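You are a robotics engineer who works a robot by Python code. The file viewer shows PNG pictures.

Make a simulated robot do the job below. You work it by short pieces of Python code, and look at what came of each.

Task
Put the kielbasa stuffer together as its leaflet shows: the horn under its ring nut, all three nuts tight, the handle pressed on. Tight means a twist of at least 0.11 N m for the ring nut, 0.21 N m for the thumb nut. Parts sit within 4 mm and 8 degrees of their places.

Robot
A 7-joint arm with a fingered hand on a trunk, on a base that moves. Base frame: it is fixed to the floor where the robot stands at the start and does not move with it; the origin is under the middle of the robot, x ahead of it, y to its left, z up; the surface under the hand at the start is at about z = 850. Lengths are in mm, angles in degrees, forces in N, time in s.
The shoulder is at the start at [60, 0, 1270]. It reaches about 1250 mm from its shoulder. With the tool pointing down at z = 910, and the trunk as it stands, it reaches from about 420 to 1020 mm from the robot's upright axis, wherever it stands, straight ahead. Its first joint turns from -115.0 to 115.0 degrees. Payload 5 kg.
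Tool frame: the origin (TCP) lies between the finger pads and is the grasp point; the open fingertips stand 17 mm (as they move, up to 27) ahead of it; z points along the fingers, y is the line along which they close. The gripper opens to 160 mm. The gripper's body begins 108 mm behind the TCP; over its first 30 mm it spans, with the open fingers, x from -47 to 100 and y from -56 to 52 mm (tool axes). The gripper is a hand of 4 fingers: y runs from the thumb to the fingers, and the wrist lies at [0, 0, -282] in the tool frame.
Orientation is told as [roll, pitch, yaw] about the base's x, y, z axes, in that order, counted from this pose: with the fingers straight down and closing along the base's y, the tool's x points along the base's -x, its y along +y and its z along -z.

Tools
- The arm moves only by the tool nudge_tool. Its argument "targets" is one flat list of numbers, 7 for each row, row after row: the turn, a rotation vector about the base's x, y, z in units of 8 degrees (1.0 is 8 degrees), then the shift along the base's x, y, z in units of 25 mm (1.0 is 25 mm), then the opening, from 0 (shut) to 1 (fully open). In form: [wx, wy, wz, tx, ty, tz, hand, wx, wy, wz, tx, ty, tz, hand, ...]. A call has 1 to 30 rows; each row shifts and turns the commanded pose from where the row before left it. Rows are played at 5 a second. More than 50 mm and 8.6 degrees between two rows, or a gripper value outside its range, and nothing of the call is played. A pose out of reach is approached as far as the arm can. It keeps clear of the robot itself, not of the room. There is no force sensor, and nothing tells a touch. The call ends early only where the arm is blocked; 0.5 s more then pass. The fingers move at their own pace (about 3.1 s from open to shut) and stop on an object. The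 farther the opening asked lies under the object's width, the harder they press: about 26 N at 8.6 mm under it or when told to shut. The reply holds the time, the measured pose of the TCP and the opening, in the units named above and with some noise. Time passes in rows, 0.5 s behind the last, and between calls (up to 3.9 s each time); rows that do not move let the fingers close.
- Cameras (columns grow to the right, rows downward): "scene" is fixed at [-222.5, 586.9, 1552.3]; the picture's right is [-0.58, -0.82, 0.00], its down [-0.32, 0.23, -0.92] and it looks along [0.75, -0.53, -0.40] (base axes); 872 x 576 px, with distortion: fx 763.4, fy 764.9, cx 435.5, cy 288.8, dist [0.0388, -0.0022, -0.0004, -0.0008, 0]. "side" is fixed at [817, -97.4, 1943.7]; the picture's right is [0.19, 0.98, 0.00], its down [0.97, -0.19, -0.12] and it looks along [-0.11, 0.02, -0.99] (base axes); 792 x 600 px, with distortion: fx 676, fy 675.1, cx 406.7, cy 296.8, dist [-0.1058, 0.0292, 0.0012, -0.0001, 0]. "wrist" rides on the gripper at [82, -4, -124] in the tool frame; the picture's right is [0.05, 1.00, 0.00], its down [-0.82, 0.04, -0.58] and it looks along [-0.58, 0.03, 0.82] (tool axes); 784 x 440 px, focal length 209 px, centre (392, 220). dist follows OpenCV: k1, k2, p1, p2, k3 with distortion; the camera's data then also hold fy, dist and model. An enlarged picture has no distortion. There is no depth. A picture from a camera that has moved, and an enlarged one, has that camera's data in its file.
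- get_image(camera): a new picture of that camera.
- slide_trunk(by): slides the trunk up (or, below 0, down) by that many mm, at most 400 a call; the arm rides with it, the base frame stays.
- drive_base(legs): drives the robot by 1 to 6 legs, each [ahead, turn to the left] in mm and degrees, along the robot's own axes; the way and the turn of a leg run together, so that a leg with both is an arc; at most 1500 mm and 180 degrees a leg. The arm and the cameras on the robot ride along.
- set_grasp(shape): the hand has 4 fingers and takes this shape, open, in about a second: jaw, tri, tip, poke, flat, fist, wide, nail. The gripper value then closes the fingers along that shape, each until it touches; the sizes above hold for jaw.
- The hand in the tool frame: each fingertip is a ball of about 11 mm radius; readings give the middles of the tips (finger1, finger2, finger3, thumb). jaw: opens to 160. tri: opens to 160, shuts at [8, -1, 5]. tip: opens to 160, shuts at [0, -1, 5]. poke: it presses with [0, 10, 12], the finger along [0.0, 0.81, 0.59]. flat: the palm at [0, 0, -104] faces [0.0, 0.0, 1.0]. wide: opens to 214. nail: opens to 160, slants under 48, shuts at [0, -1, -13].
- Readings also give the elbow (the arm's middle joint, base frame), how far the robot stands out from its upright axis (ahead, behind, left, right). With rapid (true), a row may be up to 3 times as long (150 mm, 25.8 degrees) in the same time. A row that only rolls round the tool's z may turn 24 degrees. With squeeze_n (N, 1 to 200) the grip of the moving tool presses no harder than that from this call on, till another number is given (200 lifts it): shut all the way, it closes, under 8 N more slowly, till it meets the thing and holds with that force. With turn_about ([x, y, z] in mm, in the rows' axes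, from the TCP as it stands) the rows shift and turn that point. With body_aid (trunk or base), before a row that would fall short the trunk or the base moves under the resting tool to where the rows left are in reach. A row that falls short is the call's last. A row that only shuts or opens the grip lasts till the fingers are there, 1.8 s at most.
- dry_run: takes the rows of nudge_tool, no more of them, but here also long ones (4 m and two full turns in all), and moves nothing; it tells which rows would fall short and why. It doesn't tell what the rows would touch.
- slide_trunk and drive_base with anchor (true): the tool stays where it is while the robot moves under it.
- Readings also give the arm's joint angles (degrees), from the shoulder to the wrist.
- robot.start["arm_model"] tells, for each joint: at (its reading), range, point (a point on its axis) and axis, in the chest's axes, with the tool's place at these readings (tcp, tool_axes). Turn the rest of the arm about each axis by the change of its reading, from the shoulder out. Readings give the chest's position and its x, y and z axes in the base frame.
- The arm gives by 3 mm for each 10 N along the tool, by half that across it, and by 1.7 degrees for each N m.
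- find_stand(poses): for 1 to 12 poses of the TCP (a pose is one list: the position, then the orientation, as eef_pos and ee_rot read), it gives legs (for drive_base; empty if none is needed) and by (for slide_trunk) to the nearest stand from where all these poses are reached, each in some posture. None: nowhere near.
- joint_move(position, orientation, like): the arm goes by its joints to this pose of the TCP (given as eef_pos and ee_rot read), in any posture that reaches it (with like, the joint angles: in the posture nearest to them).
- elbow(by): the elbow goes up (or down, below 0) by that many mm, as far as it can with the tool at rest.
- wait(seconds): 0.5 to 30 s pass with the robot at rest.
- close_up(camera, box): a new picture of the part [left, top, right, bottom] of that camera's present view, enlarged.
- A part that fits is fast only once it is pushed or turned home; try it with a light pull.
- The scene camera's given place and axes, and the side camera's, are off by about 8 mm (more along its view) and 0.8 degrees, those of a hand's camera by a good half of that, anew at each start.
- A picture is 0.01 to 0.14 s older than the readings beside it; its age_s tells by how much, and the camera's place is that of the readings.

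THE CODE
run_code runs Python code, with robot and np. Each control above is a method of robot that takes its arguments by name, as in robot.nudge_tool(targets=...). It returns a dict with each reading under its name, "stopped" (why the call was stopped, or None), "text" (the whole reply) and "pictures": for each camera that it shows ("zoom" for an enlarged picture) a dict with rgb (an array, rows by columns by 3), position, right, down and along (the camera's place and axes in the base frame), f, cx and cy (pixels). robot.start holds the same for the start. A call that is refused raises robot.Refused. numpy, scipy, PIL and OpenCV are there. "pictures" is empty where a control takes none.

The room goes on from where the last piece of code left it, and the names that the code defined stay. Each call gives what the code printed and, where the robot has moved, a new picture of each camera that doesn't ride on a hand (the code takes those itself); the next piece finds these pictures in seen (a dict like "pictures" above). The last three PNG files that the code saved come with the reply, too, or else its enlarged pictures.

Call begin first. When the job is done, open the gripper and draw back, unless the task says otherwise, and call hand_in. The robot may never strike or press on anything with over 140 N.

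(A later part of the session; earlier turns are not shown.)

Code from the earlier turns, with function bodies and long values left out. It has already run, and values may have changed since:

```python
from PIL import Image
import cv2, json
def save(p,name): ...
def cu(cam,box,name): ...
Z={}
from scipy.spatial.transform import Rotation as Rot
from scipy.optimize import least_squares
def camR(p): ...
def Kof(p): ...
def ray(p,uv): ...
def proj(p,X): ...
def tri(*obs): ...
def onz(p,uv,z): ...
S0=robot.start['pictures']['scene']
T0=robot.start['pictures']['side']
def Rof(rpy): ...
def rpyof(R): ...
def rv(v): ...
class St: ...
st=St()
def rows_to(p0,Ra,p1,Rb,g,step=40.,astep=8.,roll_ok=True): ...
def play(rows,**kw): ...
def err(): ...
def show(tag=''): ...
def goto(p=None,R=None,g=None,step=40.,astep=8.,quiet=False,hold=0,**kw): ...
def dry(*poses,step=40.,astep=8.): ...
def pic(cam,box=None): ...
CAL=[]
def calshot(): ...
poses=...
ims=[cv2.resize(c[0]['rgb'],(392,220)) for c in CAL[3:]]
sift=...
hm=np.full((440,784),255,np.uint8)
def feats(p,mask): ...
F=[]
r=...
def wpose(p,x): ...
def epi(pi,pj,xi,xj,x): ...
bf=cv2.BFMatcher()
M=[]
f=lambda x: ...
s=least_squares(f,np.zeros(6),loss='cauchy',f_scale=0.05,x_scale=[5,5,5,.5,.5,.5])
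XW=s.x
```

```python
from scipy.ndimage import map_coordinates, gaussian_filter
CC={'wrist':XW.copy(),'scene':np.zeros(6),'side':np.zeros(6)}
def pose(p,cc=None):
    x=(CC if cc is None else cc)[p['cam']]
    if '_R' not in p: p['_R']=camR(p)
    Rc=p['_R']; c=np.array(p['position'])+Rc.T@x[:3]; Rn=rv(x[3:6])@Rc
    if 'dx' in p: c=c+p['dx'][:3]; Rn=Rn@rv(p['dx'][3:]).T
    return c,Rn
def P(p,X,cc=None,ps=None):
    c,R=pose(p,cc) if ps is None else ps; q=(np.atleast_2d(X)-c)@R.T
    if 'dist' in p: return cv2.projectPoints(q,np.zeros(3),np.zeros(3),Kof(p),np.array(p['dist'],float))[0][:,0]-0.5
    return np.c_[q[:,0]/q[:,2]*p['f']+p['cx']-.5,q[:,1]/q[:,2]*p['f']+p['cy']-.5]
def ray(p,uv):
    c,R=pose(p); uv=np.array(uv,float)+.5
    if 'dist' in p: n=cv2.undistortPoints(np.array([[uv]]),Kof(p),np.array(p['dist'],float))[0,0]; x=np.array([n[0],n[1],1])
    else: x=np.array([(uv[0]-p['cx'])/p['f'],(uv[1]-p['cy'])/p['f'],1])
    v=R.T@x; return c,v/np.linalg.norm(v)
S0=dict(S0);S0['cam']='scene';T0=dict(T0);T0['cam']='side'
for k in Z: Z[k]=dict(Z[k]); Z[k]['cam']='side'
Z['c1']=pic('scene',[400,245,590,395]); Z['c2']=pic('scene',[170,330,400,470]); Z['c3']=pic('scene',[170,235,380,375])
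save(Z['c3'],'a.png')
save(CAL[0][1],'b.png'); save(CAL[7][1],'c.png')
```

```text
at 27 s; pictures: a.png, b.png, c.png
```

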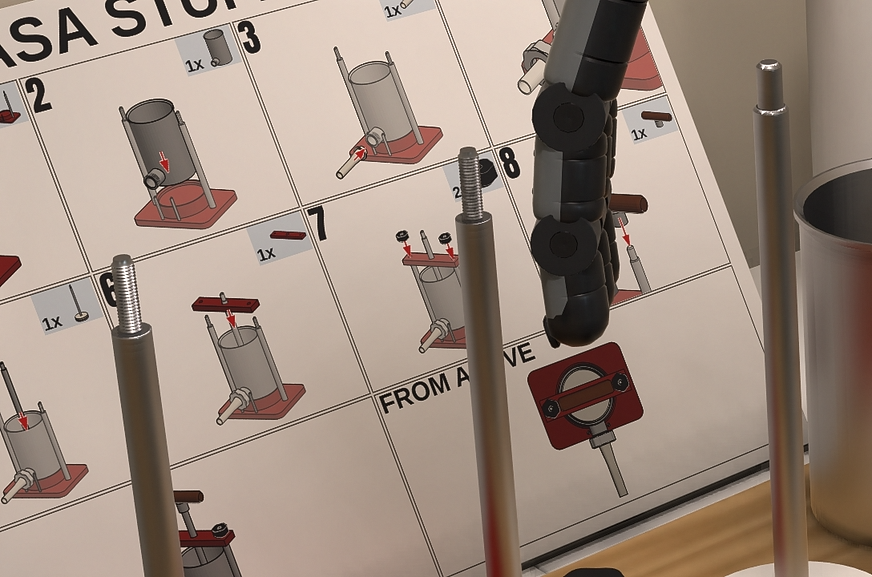

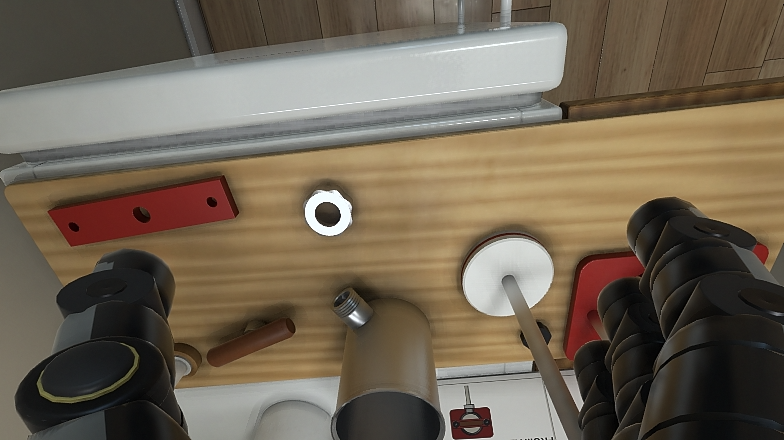

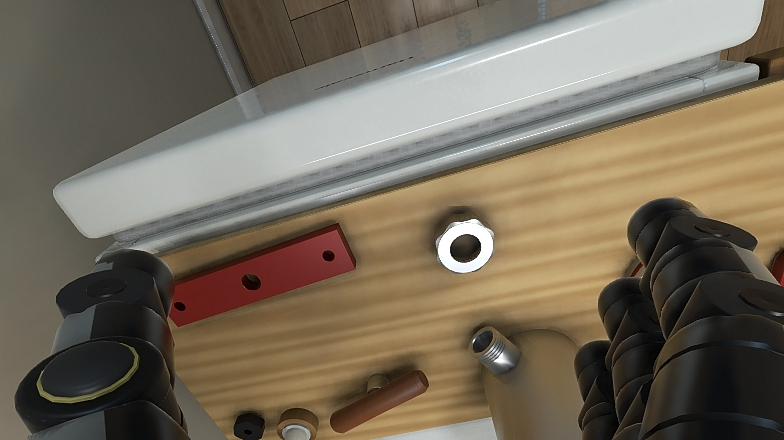

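```python
OBS=[(Z['c1'],dict(bL=(522,427),bC=(607,376),bR=(687,327),ring=(337,479),nB=(467,217),horn=(387,68))),
(Z['c2'],dict(nA=(541,201),pin1=(353,305),pin2=(440,267))),
(Z['c3'],dict(pL=(122,258),pR=(469,150),rod=(769,63))),
(Z['s1'],dict(pL=(717,177),pR=(324,323),pin1=(360,140),pin2=(265,174),nA=(72,473))),
(Z['s2'],dict(ring=(121,122),rod=(636,114),nA=(710,326))),
(Z['s3'],dict(bL=(412,77),bC=(288,132),bR=(164,188),ring=(615,44),nB=(227,497),horn=(287,523))),
(CAL[0][1],dict(bL=(211,202),bC=(142,214),bR=(73,227),ring=(328,213))),
(CAL[7][1],dict(bL=(328,256),bC=(251,282),bR=(180,306),ring=(465,248),nB=(247,431))),
(CAL[2][1],dict(nA=(258,296),pin2=(351,252),pin1=(394,255))),
(CAL[2][0],dict(pR=(324,281),pL=(424,283),horn=(75,220),bC=(84,101),ring=(196,118)))]
names=sorted({k for p,d in OBS for k in d})
X0=np.array([tri(*[(p,d[k]) for p,d in OBS if k in d])[0] for k in names])
def f(x):
    cc={'wrist':XW,'scene':x[:6],'side':x[6:12]}; X=x[12:].reshape(-1,3); o=[]
    for p,d in OBS:
        ps=pose(p,cc)
        for k,uv in d.items(): o+=list(P(p,X[names.index(k)],ps=ps)[0]-uv)
    return np.r_[o,x[:3]/8,x[3:6]/.6,x[6:9]/8,x[9:12]/.6]
s=least_squares(f,np.r_[np.zeros(12),X0.ravel()],loss='soft_l1')
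CC['scene']=s.x[:6];CC['side']=s.x[6:12]; LM=dict(zip(names,s.x[12:].reshape(-1,3)))
print(CC); print(f(s.x)[:-12])
for k in names: print(k,LM[k])
print(np.linalg.norm(LM['pL']-LM['pR']),np.linalg.norm(LM['bL']-LM['bR']))
```

```text
{'wrist': array([-0.24,  4.22, -3.87,  0.2 , -0.28,  0.18]), 'scene': array([  8.34,   3.87, -19.06,  -0.19,   0.11,   0.04]), 'side': array([ 2.11,  4.16,  1.31, -0.1 ,  0.34,  0.05])}
[ 0.18 -0.2   0.18 -0.17 -0.58  0.11 -0.12  0.29  0.91 -0.13 -0.38  0.   -0.63  0.   -0.28  0.07  0.45  0.24  0.2   0.05 -0.25 -0.29  0.4   0.02
 -0.02  0.11 -0.19  0.01 -0.26 -0.22  0.53 -0.04  0.15  0.1   0.62  0.13  0.33  0.11 -0.66 -0.28  0.01  0.37  0.25  0.26 -0.42 -0.17 -0.3  -0.34
  0.37  0.26 -0.5  -0.29 -0.25 -0.02 -1.39  0.5  -0.4   0.01 -1.38  0.74  0.71 -0.69  0.65 -0.72  0.26 -0.17  0.12 -0.61  0.54 -0.04 -0.31  0.05
 -0.52  0.53 -0.29  0.47  0.28 -1.96  1.96  0.31  0.44  0.51  0.32 -0.6  -2.34  1.08]
bC [ 716.59 -331.38  880.15]
bL [ 700.22 -261.24  880.12]
bR [ 733.16 -401.49  880.71]
horn [ 908.57 -339.7   982.68]
nA [842.97  89.02 884.3 ]
nB [ 898.8  -392.73  884.9 ]
pL [ 782.18  286.43 1108.73]
pR [ 805.21  143.89 1109.17]
pin1 [730.67 225.91 933.94]
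pin2 [737.14 184.58 934.01]
ring [ 703.72 -150.79  885.15]
rod [ 762.49   36.02 1134.19]
144.38562175862828 144.06337274269077
at 27 s; pictures: none, as the robot has not moved
```

```python
EZ=np.array([0,0,1.])
def unit(v): v=np.array(v,float); return v/np.linalg.norm(v)
def basis(n):
    n=unit(n); a=np.array([1.,0,0]) if abs(n[0])<0.8 else np.array([0,1.,0]); u=unit(a-n*(a@n)); return u,np.cross(n,u)
def circ(c,r,n=EZ,a0=0,a1=360,N=48,ref=None):
    u,v=basis(n)
    if ref is not None: n=unit(n); u=unit(ref-n*(ref@n)); v=np.cross(n,u)
    a=np.radians(np.linspace(a0,a1,N,endpoint=(a1-a0)<360))[:,None]
    return np.array(c)+r*(np.cos(a)*u+np.sin(a)*v), -np.sin(a)*u+np.cos(a)*v
def seg(a,b,N=16):
    a=np.array(a,float);b=np.array(b,float); t=np.linspace(0,1,N)[:,None]; return a+(b-a)*t,np.tile(unit(b-a),(N,1))
def cyl(cam,a,b,r,r2=None,N=14,sides=(1,-1)):
    a=np.array(a,float);b=np.array(b,float);d=unit(b-a); v=cam-a; v=v-d*(v@d); D=np.linalg.norm(v); v/=D; s=np.cross(d,v); r2=r if r2 is None else r2
    out=[]
    for k in sides:
        o=v*(r/D)+k*s*np.sqrt(1-(r/D)**2); out.append(seg(a+o*r,b+o*r2,N))
    return cat(out)
def cat(l): return np.vstack([x[0] for x in l]),np.vstack([x[1] for x in l])
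def edges(p,X,T,w,sig=0.8):
    if '_s' not in p: p['_s']=np.stack([gaussian_filter(p['rgb'][...,k].astype(np.float32),sig) for k in range(3)])
    q=P(p,X); t=P(p,X+T*0.05)-q; t/=np.linalg.norm(t,axis=1)[:,None]+1e-12; n=np.c_[-t[:,1],t[:,0]]
    s=np.arange(-w-1,w+1.01,0.25); prof=0
    for k in (-1.5,0,1.5):
        xy=q[:,None]+n[:,None]*s[None,:,None]+t[:,None]*k
        prof=prof+np.stack([map_coordinates(ch,[xy[...,1],xy[...,0]],order=1,mode='nearest') for ch in p['_s']])/3
    prof=np.sqrt(prof+8)*16
    g=np.linalg.norm(prof[:,:,4:]-prof[:,:,:-4],axis=0); ss=s[2:-2]
    gw=g*np.exp(-0.5*(ss/(w*0.8))**2); i=gw.argmax(1); mag=g[np.arange(len(q)),i]
    H,W=p['rgb'].shape[:2]
    ok=(mag>3)&(i>0)&(i<len(ss)-1)&(q[:,0]>2)&(q[:,0]<W-3)&(q[:,1]>2)&(q[:,1]<H-3)
    return q+n*ss[i][:,None],n,ok
def fit(model,x0,pics,ws=(8,4,2.5),prior=None,verbose=True):
    keys=list(x0); x=np.array([x0[k] for k in keys],float); xi=x.copy(); prior=prior or {}
    sg=np.array([prior.get(k,100.) for k in keys])
    ps=[pose(p) for p in pics]
    for w in ws:
        E=[edges(p,*model(dict(zip(keys,x)),c[0],i),w) for i,(p,c) in enumerate(zip(pics,ps))]
        def f(x):
            o=[]
            for i,(p,c,(q,n,ok)) in enumerate(zip(pics,ps,E)):
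                X,_=model(dict(zip(keys,x)),c[0],i); o.append(((P(p,X,ps=c)-q)*n).sum(1)[ok])
            return np.r_[np.concatenate(o),(x-xi)/sg]
        s=least_squares(f,x,loss='cauchy',f_scale=max(0.6,w/4)); x=s.x
    res=dict(zip(keys,[round(float(v),2) for v in x]))
    if verbose: print(res,'med res',round(float(np.median(np.abs(s.fun))),2),'n',len(s.fun))
    return res
def over(p,X,name=None,col=(0,255,0),im=None):
    im=p['rgb'].copy() if im is None else im
    for u in P(p,X):
        if np.all(np.abs(u)<5000): cv2.circle(im,(int(round(u[0]*8)),int(round(u[1]*8))),8,col,-1,cv2.LINE_AA,3)
    if name: Image.fromarray(im).save(name)
    return im
def overm(model,x,pics,names='abc'):
    for i,(p,nm) in enumerate(zip(pics,names)):
        if nm!='-': over(p,model(x,pose(p)[0],i)[0],nm+'.png')
def look(cam,X,half):
    full={'scene':S0,'side':T0}.get(cam) or pic('wrist')
    c,R=pose(full); u=P(full,X)[0]+.5; d=(np.array(X)-c)@R[2]; H,W=full['rgb'].shape[:2]
    h=half*full['f']/d; wd=h*W/H
    u[0]=np.clip(u[0],wd,W-wd); u[1]=np.clip(u[1],h,H-h)
    return pic(cam,[round(u[0]-wd),round(u[1]-h),round(u[0]+wd),round(u[1]+h)])
goto([600,-60,1200],[0,0,0])
a=look('scene',[850,-90,940],100); b=look('side',[845,-90,940],85)
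save(a,'a.png');save(b,'b.png'); Z['b1']=a;Z['b2']=b
```

```text
pos [ 599.9  -60.6 1199. ] rpy [0.2 0.2 0. ] open 160.1 | err [-0.1 -0.6 -1. ] [ 0.2  0.2 -0. ] | J [ 51.4  21.6  53.9 115.8 -21.6  53.3 -76. ]
at 28 s; pictures: scene, side, a.png, b.png
```

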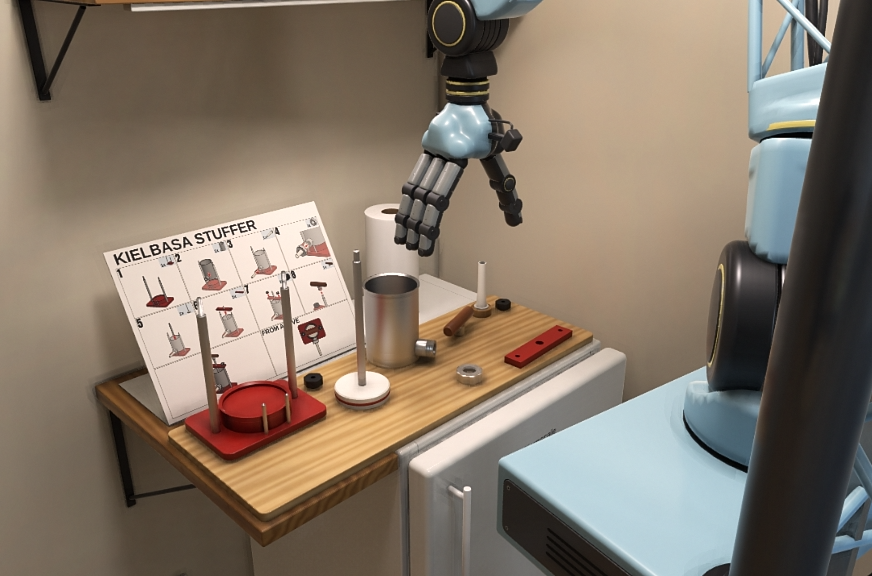

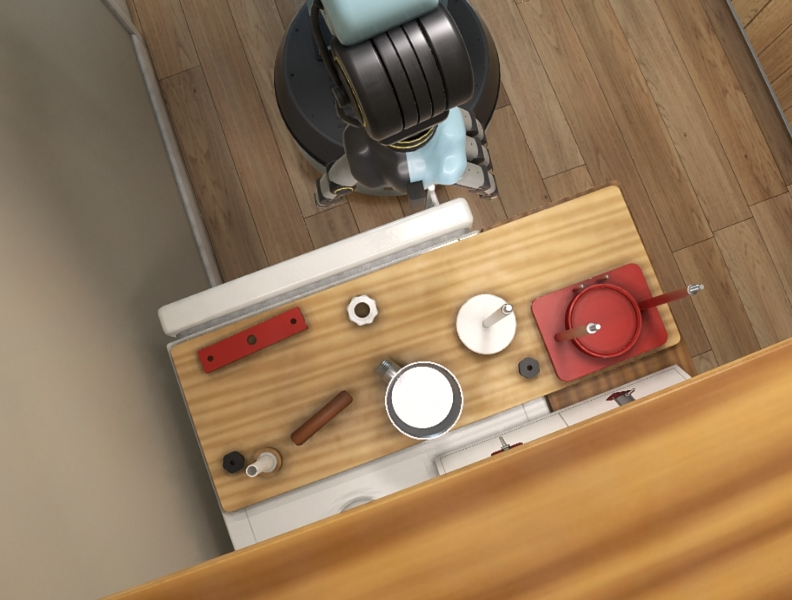

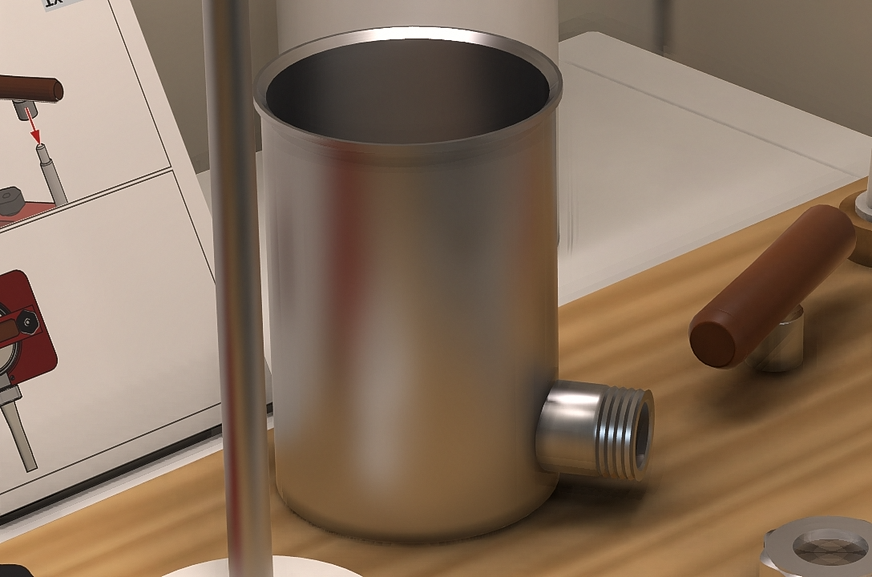

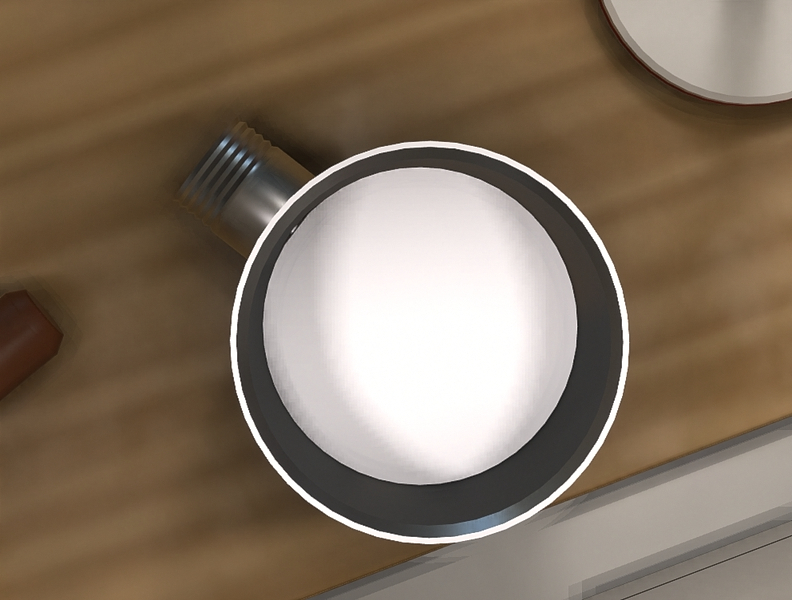

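```python
a,b=Z['b1'],Z['b2']
print(tri((a,(408,86)),(b,(430,342))), tri((a,(645,435)),(b,(209,160))))
def mb(x,cam,i):
    c=np.array([x['x'],x['y'],0]); d=np.array([np.cos(np.radians(x['a'])),np.sin(np.radians(x['a'])),0]); l=[]
    l.append(circ(c+EZ*x['zt'],x['rl'],N=60) if i==1 else circ(c+EZ*x['zt'],x['rl'],ref=cam-c,a0=80,a1=280))
    if i==0:
        l.append(cyl(cam,c+EZ*915,c+EZ*995,x['ro'])); l.append(circ(c+EZ*x['zb'],x['ro'],ref=cam-c,a0=-60,a1=60,N=20))
        l.append(circ(c+EZ*x['zs']+d*x['L'],x['rsi'],n=d,N=20))
    else: l.append(circ(c+EZ*(x['zb']+3),x['ri'],N=40))
    l.append(cyl(cam,c+EZ*x['zs']+d*53,c+EZ*x['zs']+d*66,x['rs'],N=10))
    return cat(l)
x0=dict(x=855,y=-84,zt=1015,rl=53,ro=50,zb=868,ri=48,a=-130,zs=893,L=81,rs=16,rsi=11)
B=fit(mb,x0,[a,b],ws=(12,8,4,2.5)); overm(mb,B,[a,b])
```

```text
(array([ 856.01,  -84.09, 1015.37]), [0.1, 0.1]) (array([ 794.29, -138.01,  892.16]), [0.9, 0.9])
code12:17: RuntimeWarning: invalid value encountered in sqrt
  o=v*(r/D)+k*s*np.sqrt(1-(r/D)**2); out.append(seg(a+o*r,b+o*r2,N))
{'x': 855.74, 'y': -84.15, 'zt': 1015.99, 'rl': 52.69, 'ro': 49.99, 'zb': 865.86, 'ri': 48.16, 'a': -129.95, 'zs': 888.68, 'L': 81.41, 'rs': 15.05, 'rsi': 5.5} med res 0.27 n 258
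at 28 s; pictures: a.png, b.png
```

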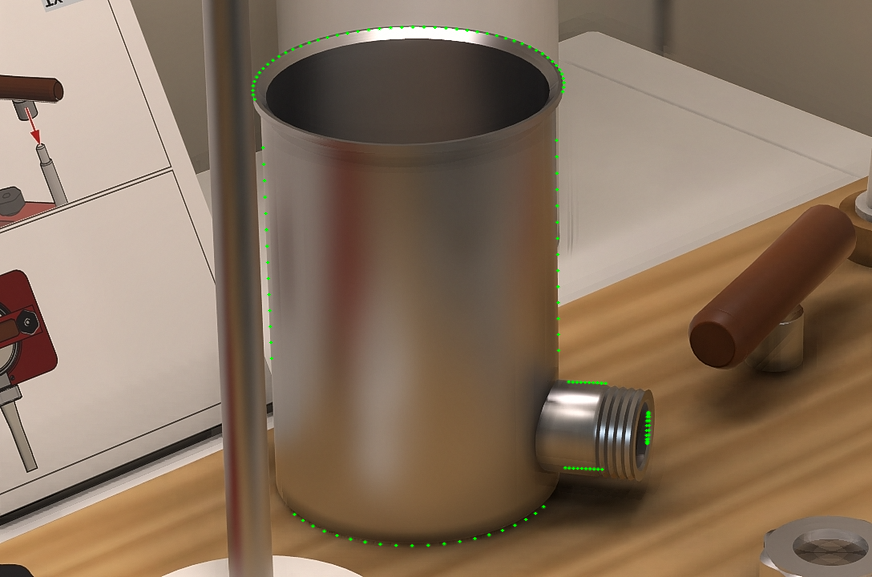

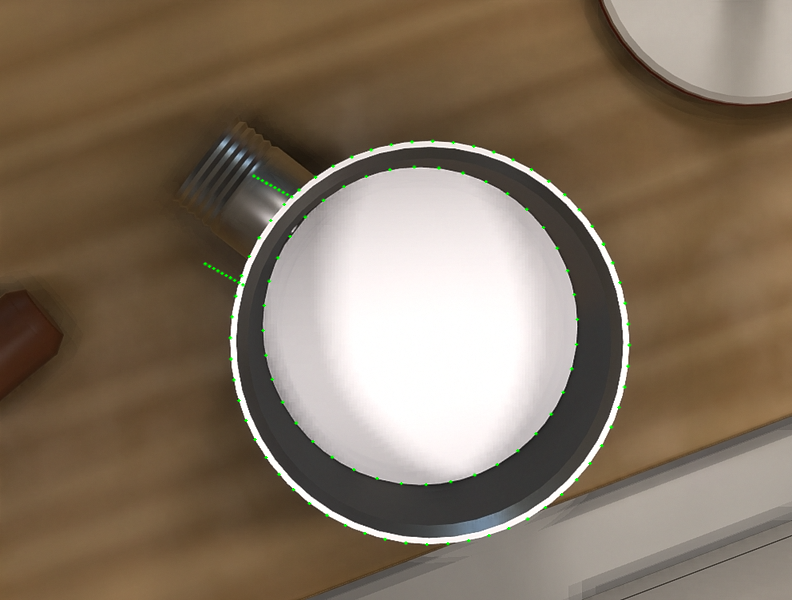

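```python
x0=dict(B); x0.update(a=-139,zs=892,L=82,rs=16,rsi=11)
B=fit(mb,x0,[a,b],ws=(5,3,2.5)); 
i1=over(a,mb(B,pose(a)[0],0)[0]); i2=over(b,mb(B,pose(b)[0],1)[0])
Image.fromarray(np.hstack([i1[300:550,480:730],i2[80:330,130:380]])).resize((1000,500)).save('c.png')
def ms(x,cam,i):
    c=np.array([x['x'],x['y'],0]); u=np.array([np.cos(np.radians(x['a'])),np.sin(np.radians(x['a'])),0]); v=np.cross(EZ,u); l=[]
    l.append(circ(c+EZ*x['zc'],x['rco']))
    l.append(circ(c+EZ*x['zc'],x['rci']))
    l.append(circ(c+EZ*x['zf'],x['rf'],ref=cam-c,a0=120,a1=240,N=20))
    for k in (1,-1):
        l.append(cyl(cam,c+k*v*x['h']+EZ*900,c+k*v*x['h']+EZ*1070,8))
        l.append(cyl(cam,c+k*v*x['hp']-u*x['dp']+EZ*890,c+k*v*x['hp']-u*x['dp']+EZ*928,x['rp'],N=8))
    return cat(l)
print(tri((Z['c2'],(319,289)),(Z['s1'],(351,300))))
x0=dict(x=793.7,y=215.2,a=9.15,zc=912,rco=57,rci=52,zf=904,rf=51,h=72,hp=21,dp=60.6,rp=3)
pl=[Z['c2'],Z['s1'],CAL[2][1],Z['c3']]
SM=fit(ms,x0,pl,ws=(8,5,3,2.5)); overm(ms,SM,pl,'ab')
```

```text
{'x': 855.74, 'y': -84.15, 'zt': 1015.99, 'rl': 52.68, 'ro': 49.99, 'zb': 865.8, 'ri': 48.17, 'a': -138.72, 'zs': 892.21, 'L': 81.38, 'rs': 16.05, 'rsi': 10.87} med res 0.25 n 267
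(array([794.08, 215.96, 906.22]), [0.2, 0.2])
{'x': 793.81, 'y': 215.26, 'a': 9.85, 'zc': 909.64, 'rco': 57.14, 'rci': 50.88, 'zf': 906.66, 'rf': 51.54, 'h': 71.42, 'hp': 21.0, 'dp': 60.5, 'rp': 2.94} med res 0.41 n 568
at 28 s; pictures: c.png, a.png, b.png
```

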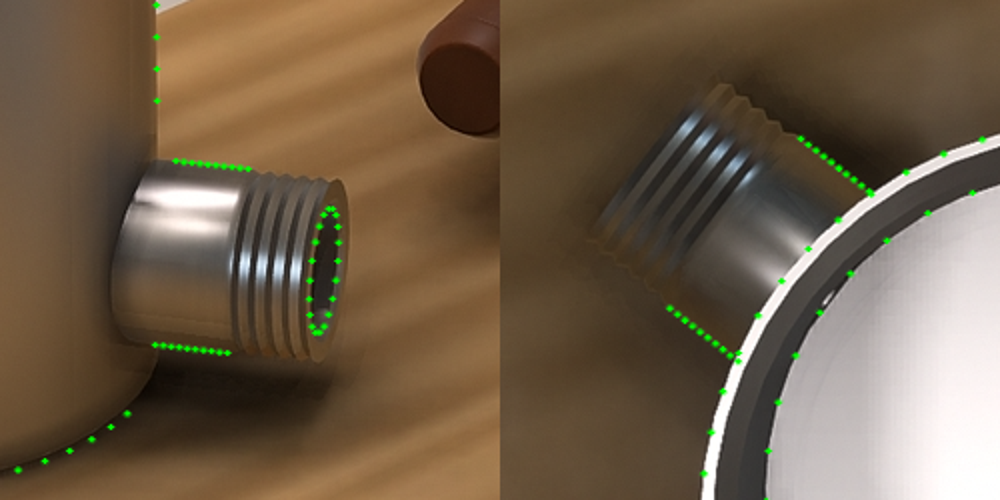

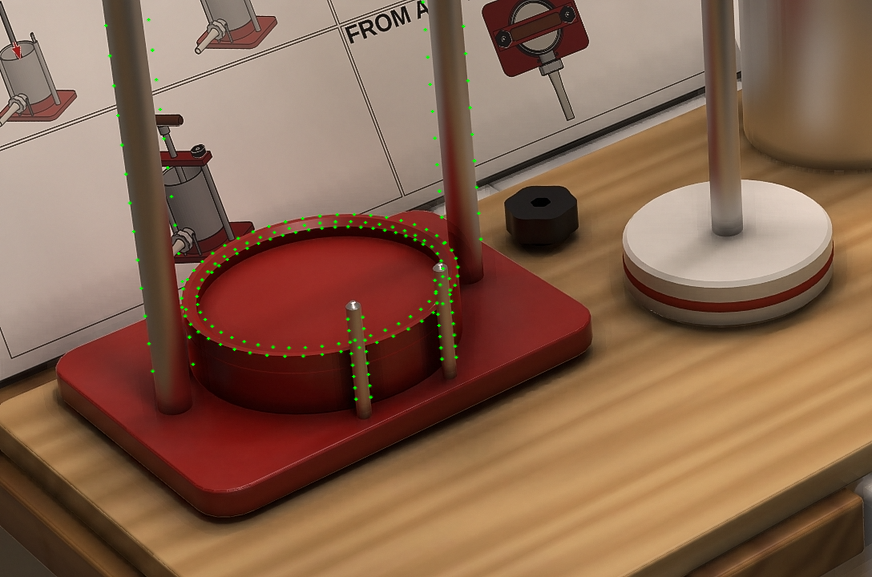

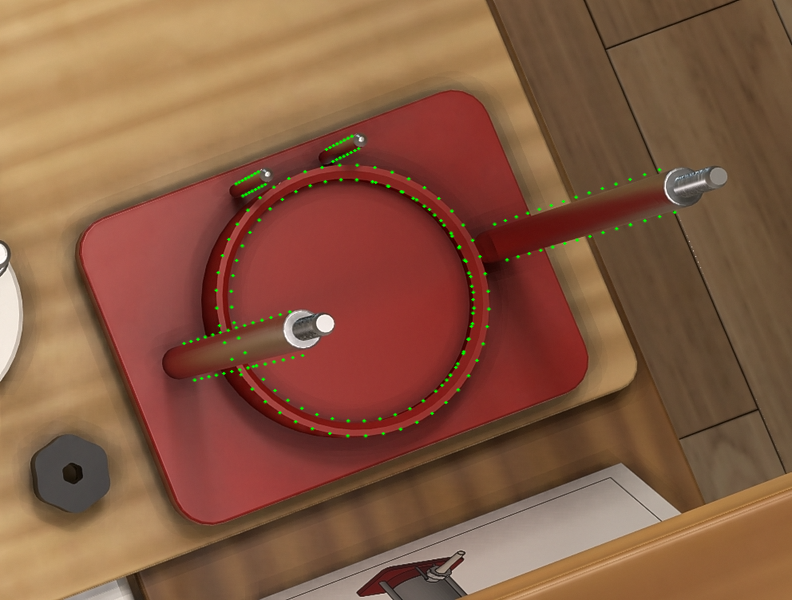

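```python
def ms(x,cam,i):
    c=np.array([x['x'],x['y'],0]); u=np.array([np.cos(np.radians(x['a'])),np.sin(np.radians(x['a'])),0]); v=np.cross(EZ,u); l=[]
    l.append(circ(c+EZ*x['zc'],x['rco']))
    if i==0: l.append(circ(c+EZ*x['zf'],x['rf'],ref=cam-c,a0=120,a1=240,N=20))
    if i==1: l.append(circ(c+EZ*x['zi'],x['rf'],N=30))
    for k in (1,-1):
        l.append(cyl(cam,c+k*v*x['h']+EZ*900,c+k*v*x['h']+EZ*1070,x['r']))
        l.append(cyl(cam,c+k*v*x['hp']-u*x['dp']+EZ*890,c+k*v*x['hp']-u*x['dp']+EZ*928,x['rp'],N=8))
    return cat(l)
x0=dict(x=793.8,y=215.2,a=9.15,zc=910,rco=57,zf=903,zi=907,rf=51.5,h=72,hp=21,dp=60.6,rp=3,r=6.7)
SM=fit(ms,x0,pl,ws=(4,3,2.5),prior=dict(zi=1))
print('towel',tri((S0,(390,210)),(CAL[0][0],(325,358))),tri((S0,(390,210)),(CAL[2][0],(137,321))))
print('leaflet top right',tri((S0,(316,201)),(CAL[5][0],(88,400))) , 'top left',tri((S0,(104,252)),(CAL[2][0],(420,362))))
print('leaflet bottom',onz(T0,(443,472),852),onz(T0,(690,378),852))
print('board corners',[onz(T0,uv,868) for uv in [(168,347),(615,184),(682,343),(224,513)]])
dry(([760,-84,1110],[0,0,-48.7]),([855.7,-84.2,1090],[0,0,-48.7]),([855.7,-84.2,990],[0,0,-48.7]))
goto([700,-110,1180],[0,0,-48.7]); goto([855.7,-110,1130]); goto([855.7,-84.2,1060])
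print(st.r['elbow'])
save(pic('wrist'),'a.png')
```

```text
{'x': 793.78, 'y': 215.27, 'a': 9.37, 'zc': 909.77, 'rco': 57.14, 'zf': 901.91, 'zi': 906.63, 'rf': 51.54, 'h': 72.24, 'hp': 20.88, 'dp': 60.73, 'rp': 3.01, 'r': 6.91} med res 0.24 n 490
towel (array([1055.35, -210.38, 1080.01]), [1.3, 1.3]) (array([1040.78, -201.16, 1087.11]), [0.4, 0.4])
leaflet top right (array([1086.61,  -58.31, 1120.3 ]), [1.2, 1.2]) top left (array([1024.75,  354.64, 1117.45]), [1.3, 1.3])
leaflet bottom [979.52 -73.87 852.  ] [912.63 350.46 852.  ]
board corners [array([ 701.94, -470.03,  868.  ]), array([576.88, 296.32, 868.  ]), array([853.97, 343.94, 868.  ]), array([ 976.48, -423.96,  868.  ])]
every row is in reach
fingertips at the last pose, as now bent (base frame): [[905.0, -4.0, 984.0], [925.0, -26.0, 984.0], [944.0, -49.0, 984.0], [788.0, -146.0, 986.0]]
 pos [ 702.3 -111.1 1181.1] rpy [ -0.1   0.  -48.8] open 160.1 | err [ 2.3 -1.1  1.1] [-0.07  0.08 -0.1 ] | J [ 37.   30.   36.3 100.8 -20.9  56.1 -33.6]
 pos [ 854.9 -111.2 1131.8] rpy [ -0.1   0.1 -48.8] open 160.1 | err [-0.8 -1.2  1.8] [ 0.01  0.14 -0.1 ] | J [ 26.4  48.4  32.4  74.4 -26.4  64.7 -32.8]
 pos [ 856.   -85.4 1060.9] rpy [ -0.1   0.  -48.8] open 160.1 | err [ 0.3 -1.2  0.9] [-0.07  0.08 -0.1 ] | J [ 23.7  51.7  30.2  77.3 -27.8  58.4 -29.6]
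[447.5, -148.2, 1551.2]
at 33 s; pictures: scene, side, a.png
```

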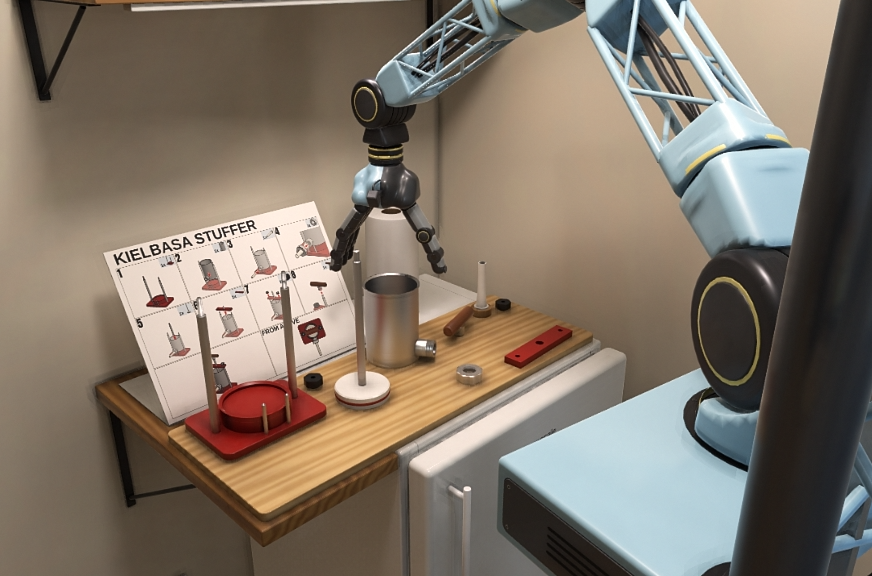

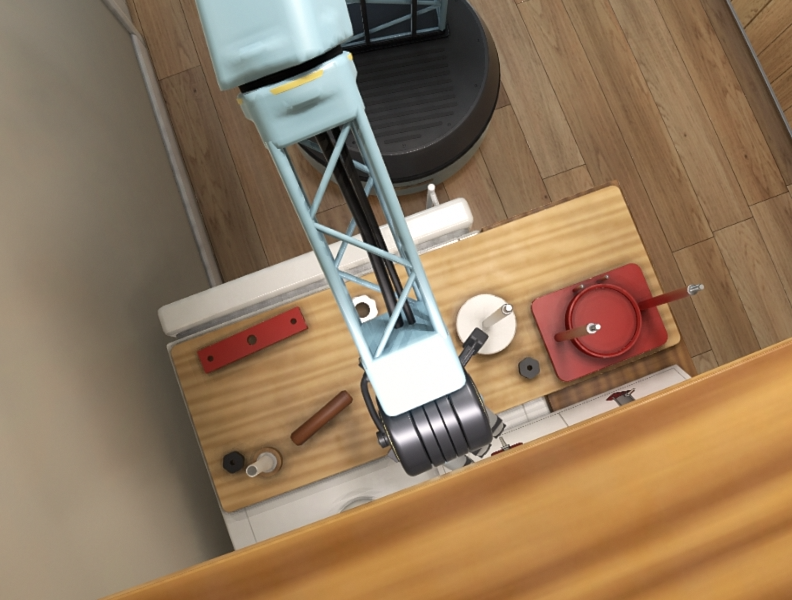

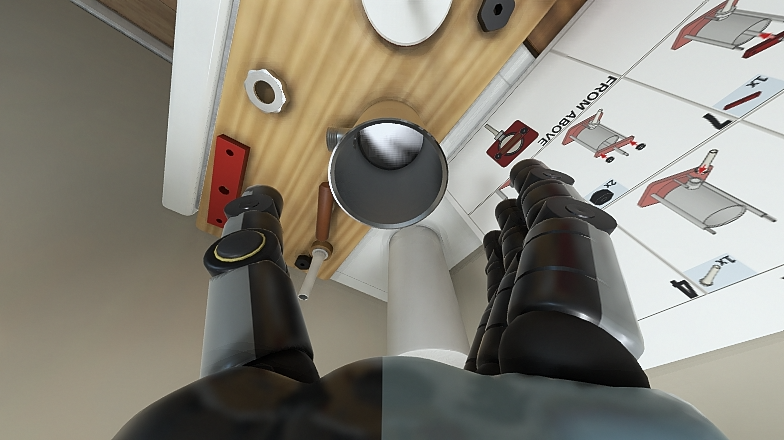

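```python
def settle(p=None,R=None,n=2,tol=0.4):
    """bring the measured pose to p,R by small corrections of the command"""
    p=st.p.copy() if p is None else np.array(p,float); R=st.R.copy() if R is None else (Rof(R) if np.ndim(R)==1 else R)
    for k in range(n+1):
        st.r=robot.wait(seconds=0.5)
        e=p-np.array(st.r['eef_pos']); Rm=Rof(st.r['ee_rot']); w=np.degrees(Rot.from_matrix(R@Rm.T).as_rotvec())
        if k==n or (np.abs(e).max()<tol and np.abs(w).max()<0.25): break
        goto(st.p+e,rv(w)@st.R,quiet=True)
    show('settled')
w=look('wrist',[855.7,-84.2,1016],75)
mr=lambda x,cam,i: circ([x['x'],x['y'],x['z']],52.7,N=60)
x=fit(mr,dict(x=855.7,y=-84.2,z=1016),[w]); overm(mr,x,[w],'a')
goto([855.7,-84.2,988],g=0.9,step=20); settle([855.7,-84.2,988])
save(pic('wrist'),'b.png')
```

```text
{'x': 855.99, 'y': -86.22, 'z': 1016.05} med res 0.49 n 62
 pos [856.1 -84.8 988. ] rpy [ -0.1   0.  -48.7] open 143.9 | err [ 0.4 -0.6  0. ] [-0.07  0.08  0.  ] | J [ 23.2  56.5  29.2  78.1 -30.6  53.2 -27.8]
settled pos [855.4 -84.5 986.3] rpy [  0.    0.  -48.8] open 143.1 | err [ 0.1 -0.5 -0.9] [-0.   0.  -0.3] | J [ 23.2  56.6  29.1  78.1 -30.6  53.1 -27.8]
at 37 s; pictures: scene, side, a.png, b.png
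```

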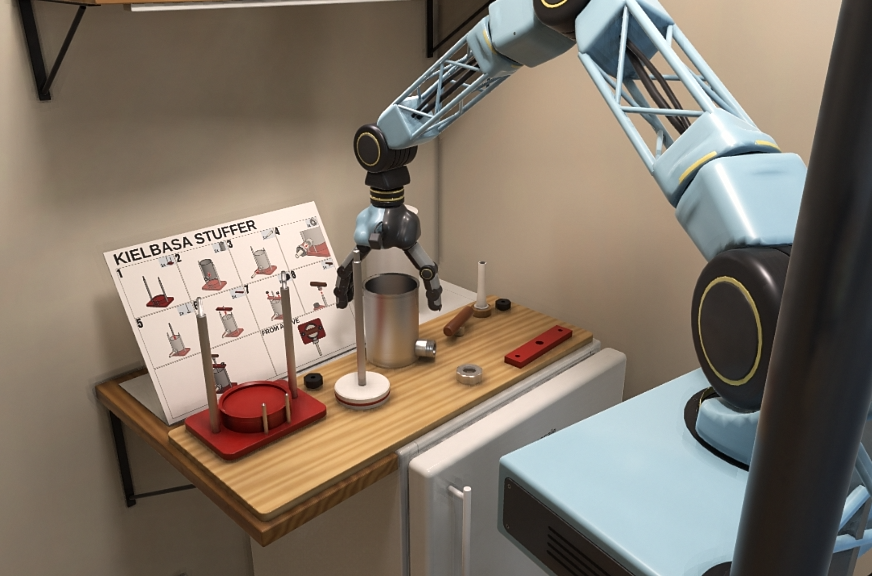

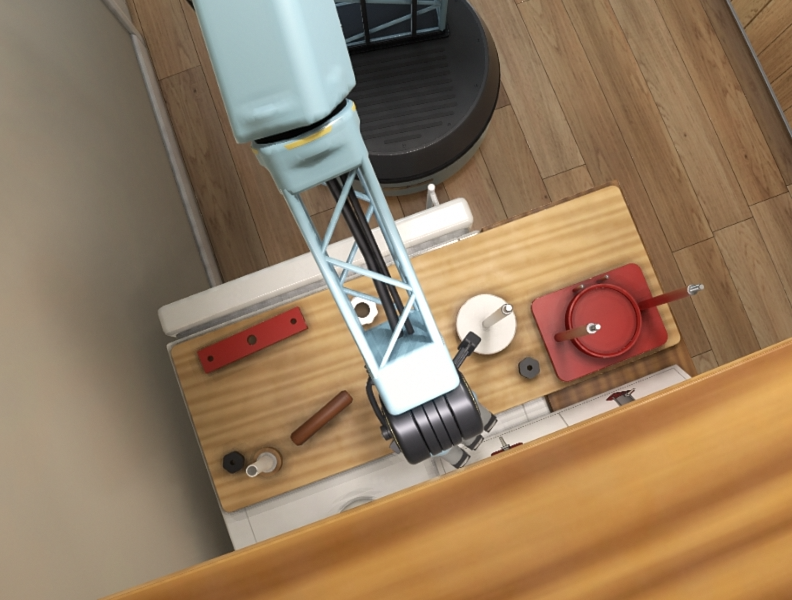

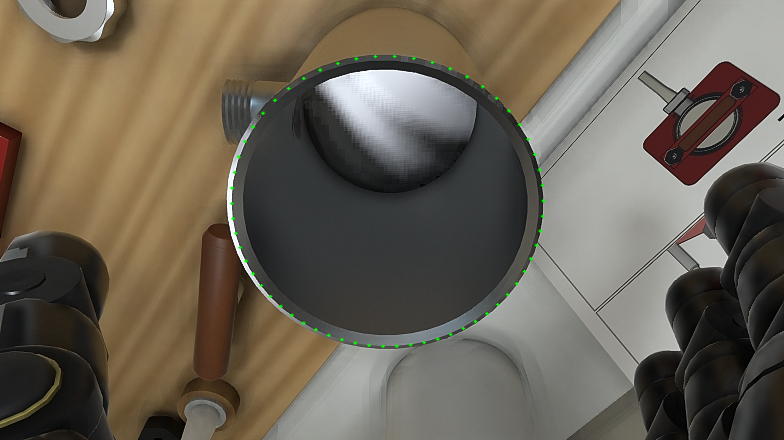

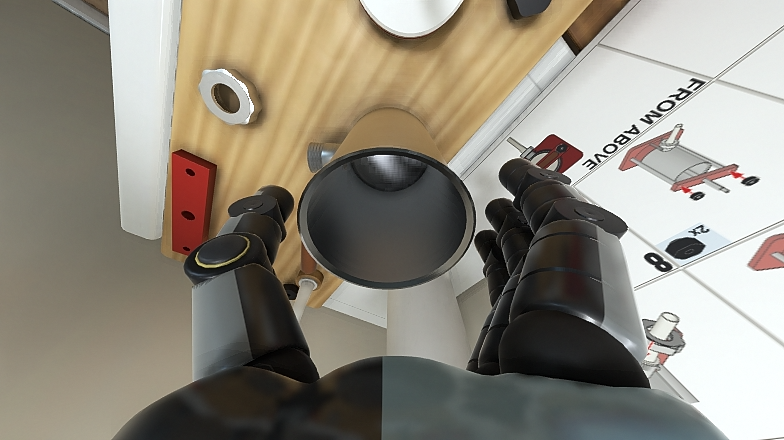

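```python
def mr(x,cam,i):
    c=np.array([x['x'],x['y'],x['z']]); return circ(c,52.9,ref=cam-c,a0=70,a1=290,N=80)
p0=np.array([855.7,-84.2,995.]); T=[]
for d in [(0,0,0),(0,0,0),(1,0,0),(2,0,0),(0,0,0),(0,1,0),(0,2,0),(0,0,0),(0,0,1),(0,0,2),(0,0,0),(0,0,10),(0,0,0)]:
    goto(p0+d,Rof([0,0,-48.7]),quiet=True,hold=2)
    w=pic('wrist',[260,120,520,300]); x=fit(mr,dict(x=855.7,y=-85,z=1016),[w],verbose=False,ws=(10,6,3))
    rd=np.array(st.r['eef_pos']); b=np.array([x['x'],x['y'],x['z']])
    true=rd-(b-[855.74,-84.15,1016])
    print(d,'read',rd-p0,st.r['ee_rot'],'vision',true-p0)
overm(mr,x,[w],'a')
```

```text
(0, 0, 0) read [ 2.3  0.9 -0.3] [0.0, 0.0, -48.8] vision [ 0.5   4.08 -0.27]
(0, 0, 0) read [ 2.1  0.9 -0.2] [0.0, 0.0, -48.8] vision [ 0.5   4.07 -0.54]
(1, 0, 0) read [ 2.9 -0.1 -1. ] [0.0, 0.0, -48.8] vision [ 1.72  3.32 -0.36]
(2, 0, 0) read [ 4.   0.4 -0.7] [0.0, 0.0, -48.8] vision [1.93 3.77 2.62]
(0, 0, 0) read [ 1.8 -0.8 -1. ] [0.0, 0.0, -48.8] vision [ 0.89  3.05 -0.5 ]
(0, 1, 0) read [ 1.8  1.3 -0.4] [0.0, 0.0, -48.7] vision [ 1.05  4.89 -0.83]
(0, 2, 0) read [-0.5  1.2 -0.1] [0.0, 0.0, -48.7] vision [-0.76  4.65  0.21]
(0, 0, 0) read [ 1.  -0.5 -0.5] [0.0, 0.0, -48.8] vision [ 0.87  3.01 -0.49]
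(0, 0, 1) read [1.4 0.2 0.5] [0.0, 0.0, -48.8] vision [-0.28  4.36  0.56]
(0, 0, 2) read [ 1.6 -0.6  1.6] [0.0, 0.0, -48.8] vision [0.56 2.58 0.64]
(0, 0, 0) read [ 2.3  0.6 -0.7] [0.0, 0.0, -48.8] vision [ 0.99  5.03 -1.77]
(0, 0, 10) read [ 0.8 -0.4  7.9] [0.0, 0.0, -48.8] vision [0.62 2.63 7.47]
(0, 0, 0) read [ 1.1 -1.4  0.2] [0.0, 0.0, -48.8] vision [-0.1   3.1   0.51]
at 46 s; pictures: scene, side, a.png
```

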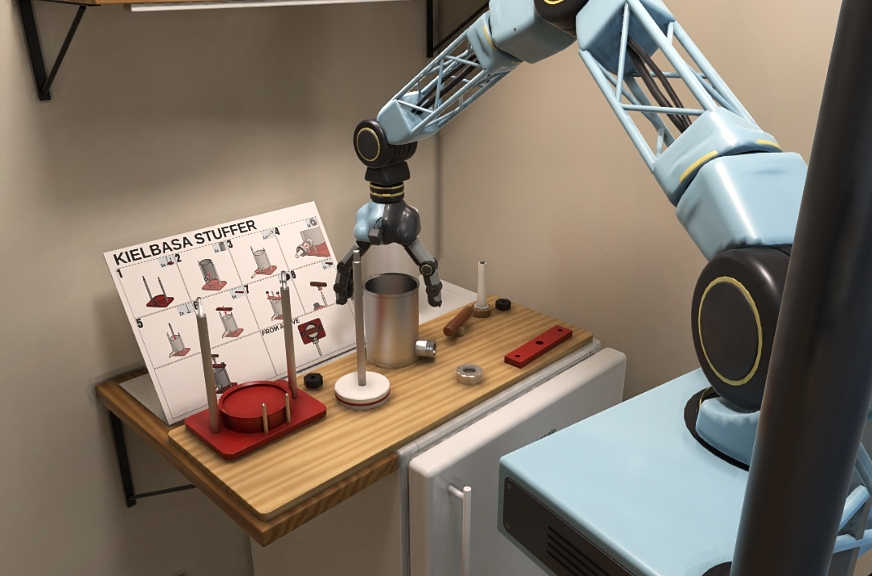

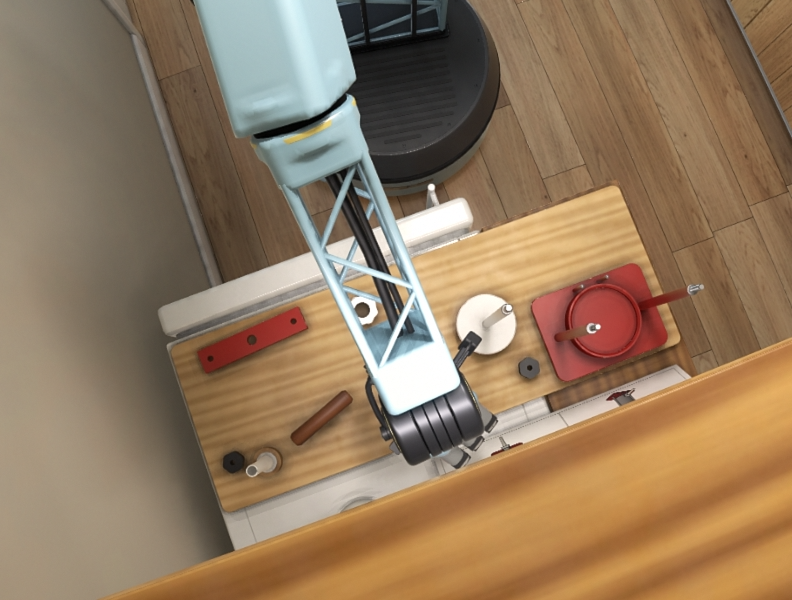

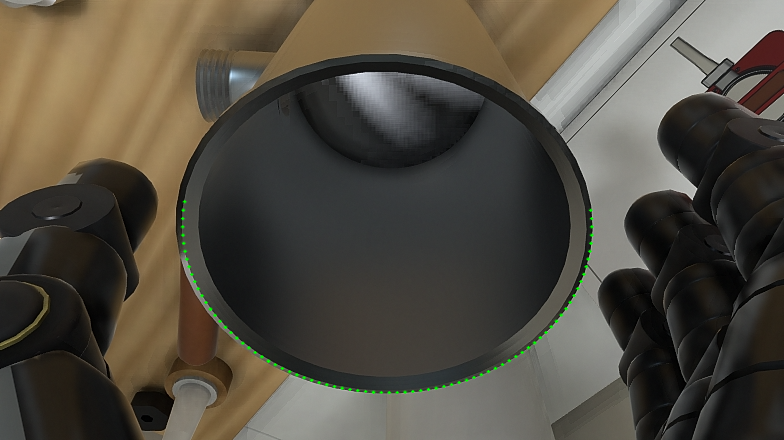

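```python
def mr(x,cam,i):
    c=np.array([x['x'],x['y'],x['z']]); return cat([circ(c,x['r1'],ref=cam-c,a0=90,a1=270,N=60),circ(c-EZ*x['dz'],x['r2'],N=90)])
x=fit(mr,dict(x=855.7,y=-85,z=1016,r1=53.3,r2=48.2,dz=3),[w],ws=(6,4,2.5),prior=dict(r1=.3,r2=0.05,dz=1)); overm(mr,x,[w],'a')
xr=dict(x)
for d in [(0,0,0),(1,0,0),(2,0,0),(0,0,0),(0,1,0),(0,2,0),(0,0,0),(0,0,1),(0,0,2),(0,0,0),(0,0,0),(0.1,0,0),(0.2,0,0),(0.3,0,0)]:
    goto(p0+d,Rof([0,0,-48.7]),quiet=True,hold=2)
    w=pic('wrist',[260,120,520,300]); x=fit(mr,xr,[w],verbose=False,ws=(5,3,2),prior=dict(r1=.001,r2=0.001,dz=.001))
    rd=np.array(st.r['eef_pos']); b=np.array([x['x'],x['y'],x['z']])
    true=rd-(b-[855.74,-84.15,1016])
    print(d,'read',rd-p0,st.r['ee_rot'],'vision',true-p0,'diff',true-rd, st.r['chest position'])
```

```text
{'x': 853.71, 'y': -85.1, 'z': 1022.26, 'r1': 49.45, 'r2': 48.2, 'dz': 5.27} med res 0.45 n 128
(0, 0, 0) read [ 1.1 -1.3  0.3] [0.0, 0.0, -48.8] vision [ 3.16 -1.17 -5.86] diff [ 2.06  0.13 -6.16] [0.2, -1.1, 1272.0]
(1, 0, 0) read [ 2.1 -0.7 -1. ] [0.0, 0.0, -48.8] vision [ 4.29  1.51 -4.96] diff [ 2.19  2.21 -3.96] [-0.0, -1.2, 1272.0]
(2, 0, 0) read [ 3.2 -0.8 -0.1] [0.0, 0.0, -48.8] vision [ 6.14  0.97 -6.39] diff [ 2.94  1.77 -6.29] [0.1, -1.1, 1272.0]
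(0, 0, 0) read [ 1.9 -0.9 -0.8] [0.0, 0.0, -48.8] vision [ 4.63 -0.62 -7.94] diff [ 2.73  0.28 -7.14] [0.3, -1.1, 1272.0]
(0, 1, 0) read [ 0.4  1.8 -0.1] [0.0, 0.0, -48.7] vision [ 2.35  2.07 -7.66] diff [ 1.95  0.27 -7.56] [0.2, -1.0, 1272.0]
(0, 2, 0) read [ 2.2  1.5 -0.6] [0.0, 0.0, -48.8] vision [ 5.02  1.9  -7.  ] diff [ 2.82  0.4  -6.4 ] [0.2, -1.1, 1272.0]
(0, 0, 0) read [ 2.5 -0.2 -0.3] [0.0, 0.0, -48.8] vision [ 3.01  1.19 -4.94] diff [ 0.51  1.39 -4.64] [0.2, -1.0, 1272.0]
(0, 0, 1) read [ 1.5 -0.4  0.2] [0.0, 0.0, -48.8] vision [ 3.7  -0.1  -6.93] diff [ 2.2   0.3  -7.13] [0.2, -1.1, 1272.0]
(0, 0, 2) read [ 1.2 -1.4  0.7] [0.0, 0.0, -48.8] vision [ 2.26  0.16 -3.6 ] diff [ 1.06  1.56 -4.3 ] [0.2, -1.1, 1272.0]
(0, 0, 0) read [0.4 0.2 0.4] [0.0, 0.0, -48.8] vision [ 1.96  0.57 -5.89] diff [ 1.56  0.37 -6.29] [0.2, -1.1, 1272.0]
(0, 0, 0) read [0.5 0.1 0.5] [0.0, 0.0, -48.8] vision [ 2.08  0.37 -5.88] diff [ 1.58  0.27 -6.38] [0.2, -1.1, 1272.0]
(0.1, 0, 0) read [ 1.7 -0.2 -0.4] [0.0, 0.0, -48.8] vision [ 4.22  0.43 -7.61] diff [ 2.52  0.63 -7.21] [0.1, -1.1, 1272.0]
(0.2, 0, 0) read [ 1.7 -0.3 -0.4] [0.0, 0.0, -48.8] vision [ 4.12  0.32 -7.46] diff [ 2.42  0.62 -7.06] [0.2, -1.1, 1272.0]
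(0.3, 0, 0) read [ 1.7 -0.3 -0.4] [0.0, 0.0, -48.8] vision [ 4.14  0.31 -7.49] diff [ 2.44  0.61 -7.09] [0.2, -1.1, 1272.0]
at 56 s; pictures: scene, side, a.png
```

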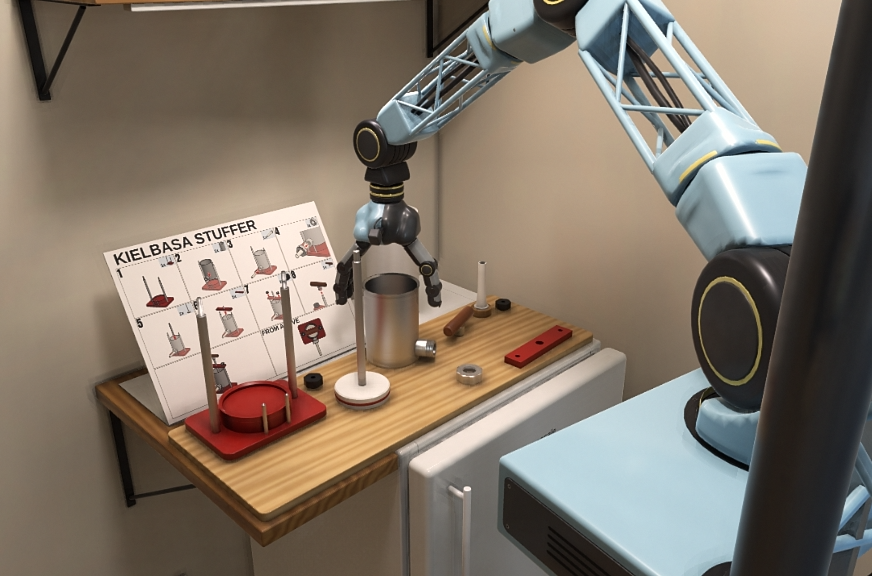

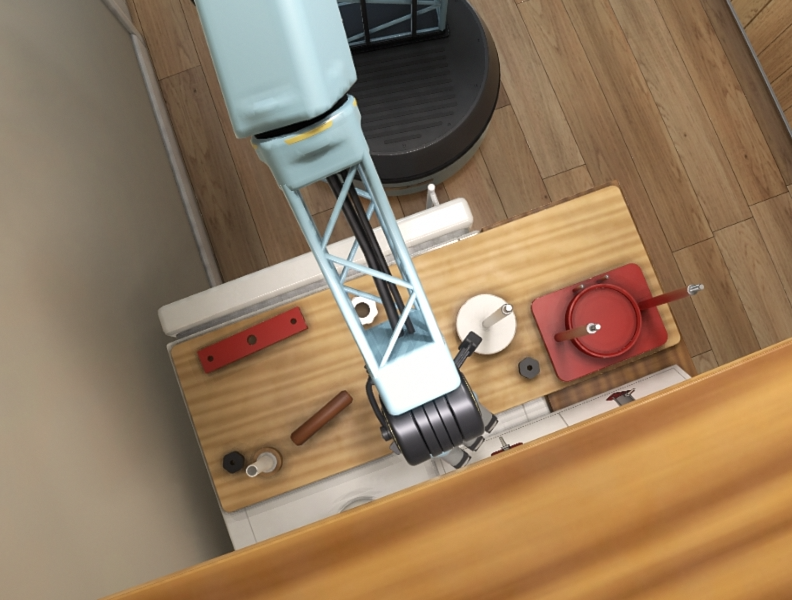

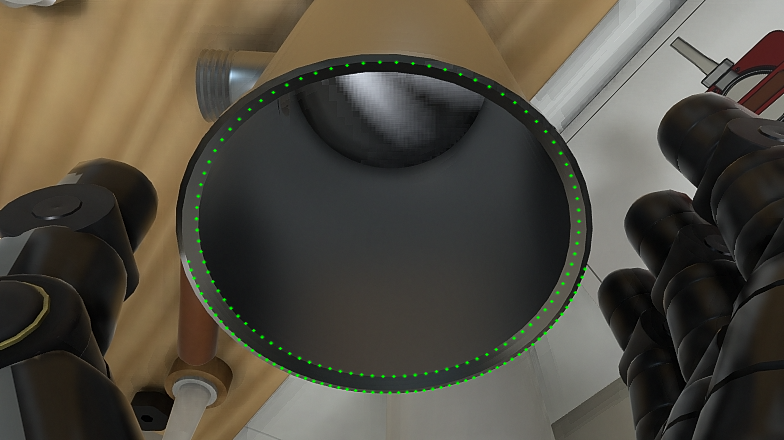

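```python
def gray(p): return cv2.cvtColor(p['rgb'],cv2.COLOR_RGB2GRAY).astype(np.float32)
def track(g0,g1,box,m=25):
    l,t,r,b=box; res=cv2.matchTemplate(g1[t-m:b+m,l-m:r+m],g0[t:b,l:r],cv2.TM_CCOEFF_NORMED)
    _,mx,_,(i,j)=cv2.minMaxLoc(res); i=int(np.clip(i,1,2*m-1)); j=int(np.clip(j,1,2*m-1))
    pa=lambda a,b,c:0.5*(a-c)/(a-2*b+c)
    return np.array([i-m+pa(*res[j,i-1:i+2]),j-m+pa(*res[j-1:j+2,i])]),mx
hp=st.p+EZ*140
ra=look('scene',hp,85); ga=gray(ra)
cpos=np.array(pic('wrist')['position']); rb=look('side',cpos,65); gb=gray(rb)
save(ra,'a.png'); save(rb,'b.png')
print(P(ra,hp),P(rb,cpos))
```

```text
[[434.54 289.64]] [[394.54 296.53]]
at 56 s; pictures: a.png, b.png
```

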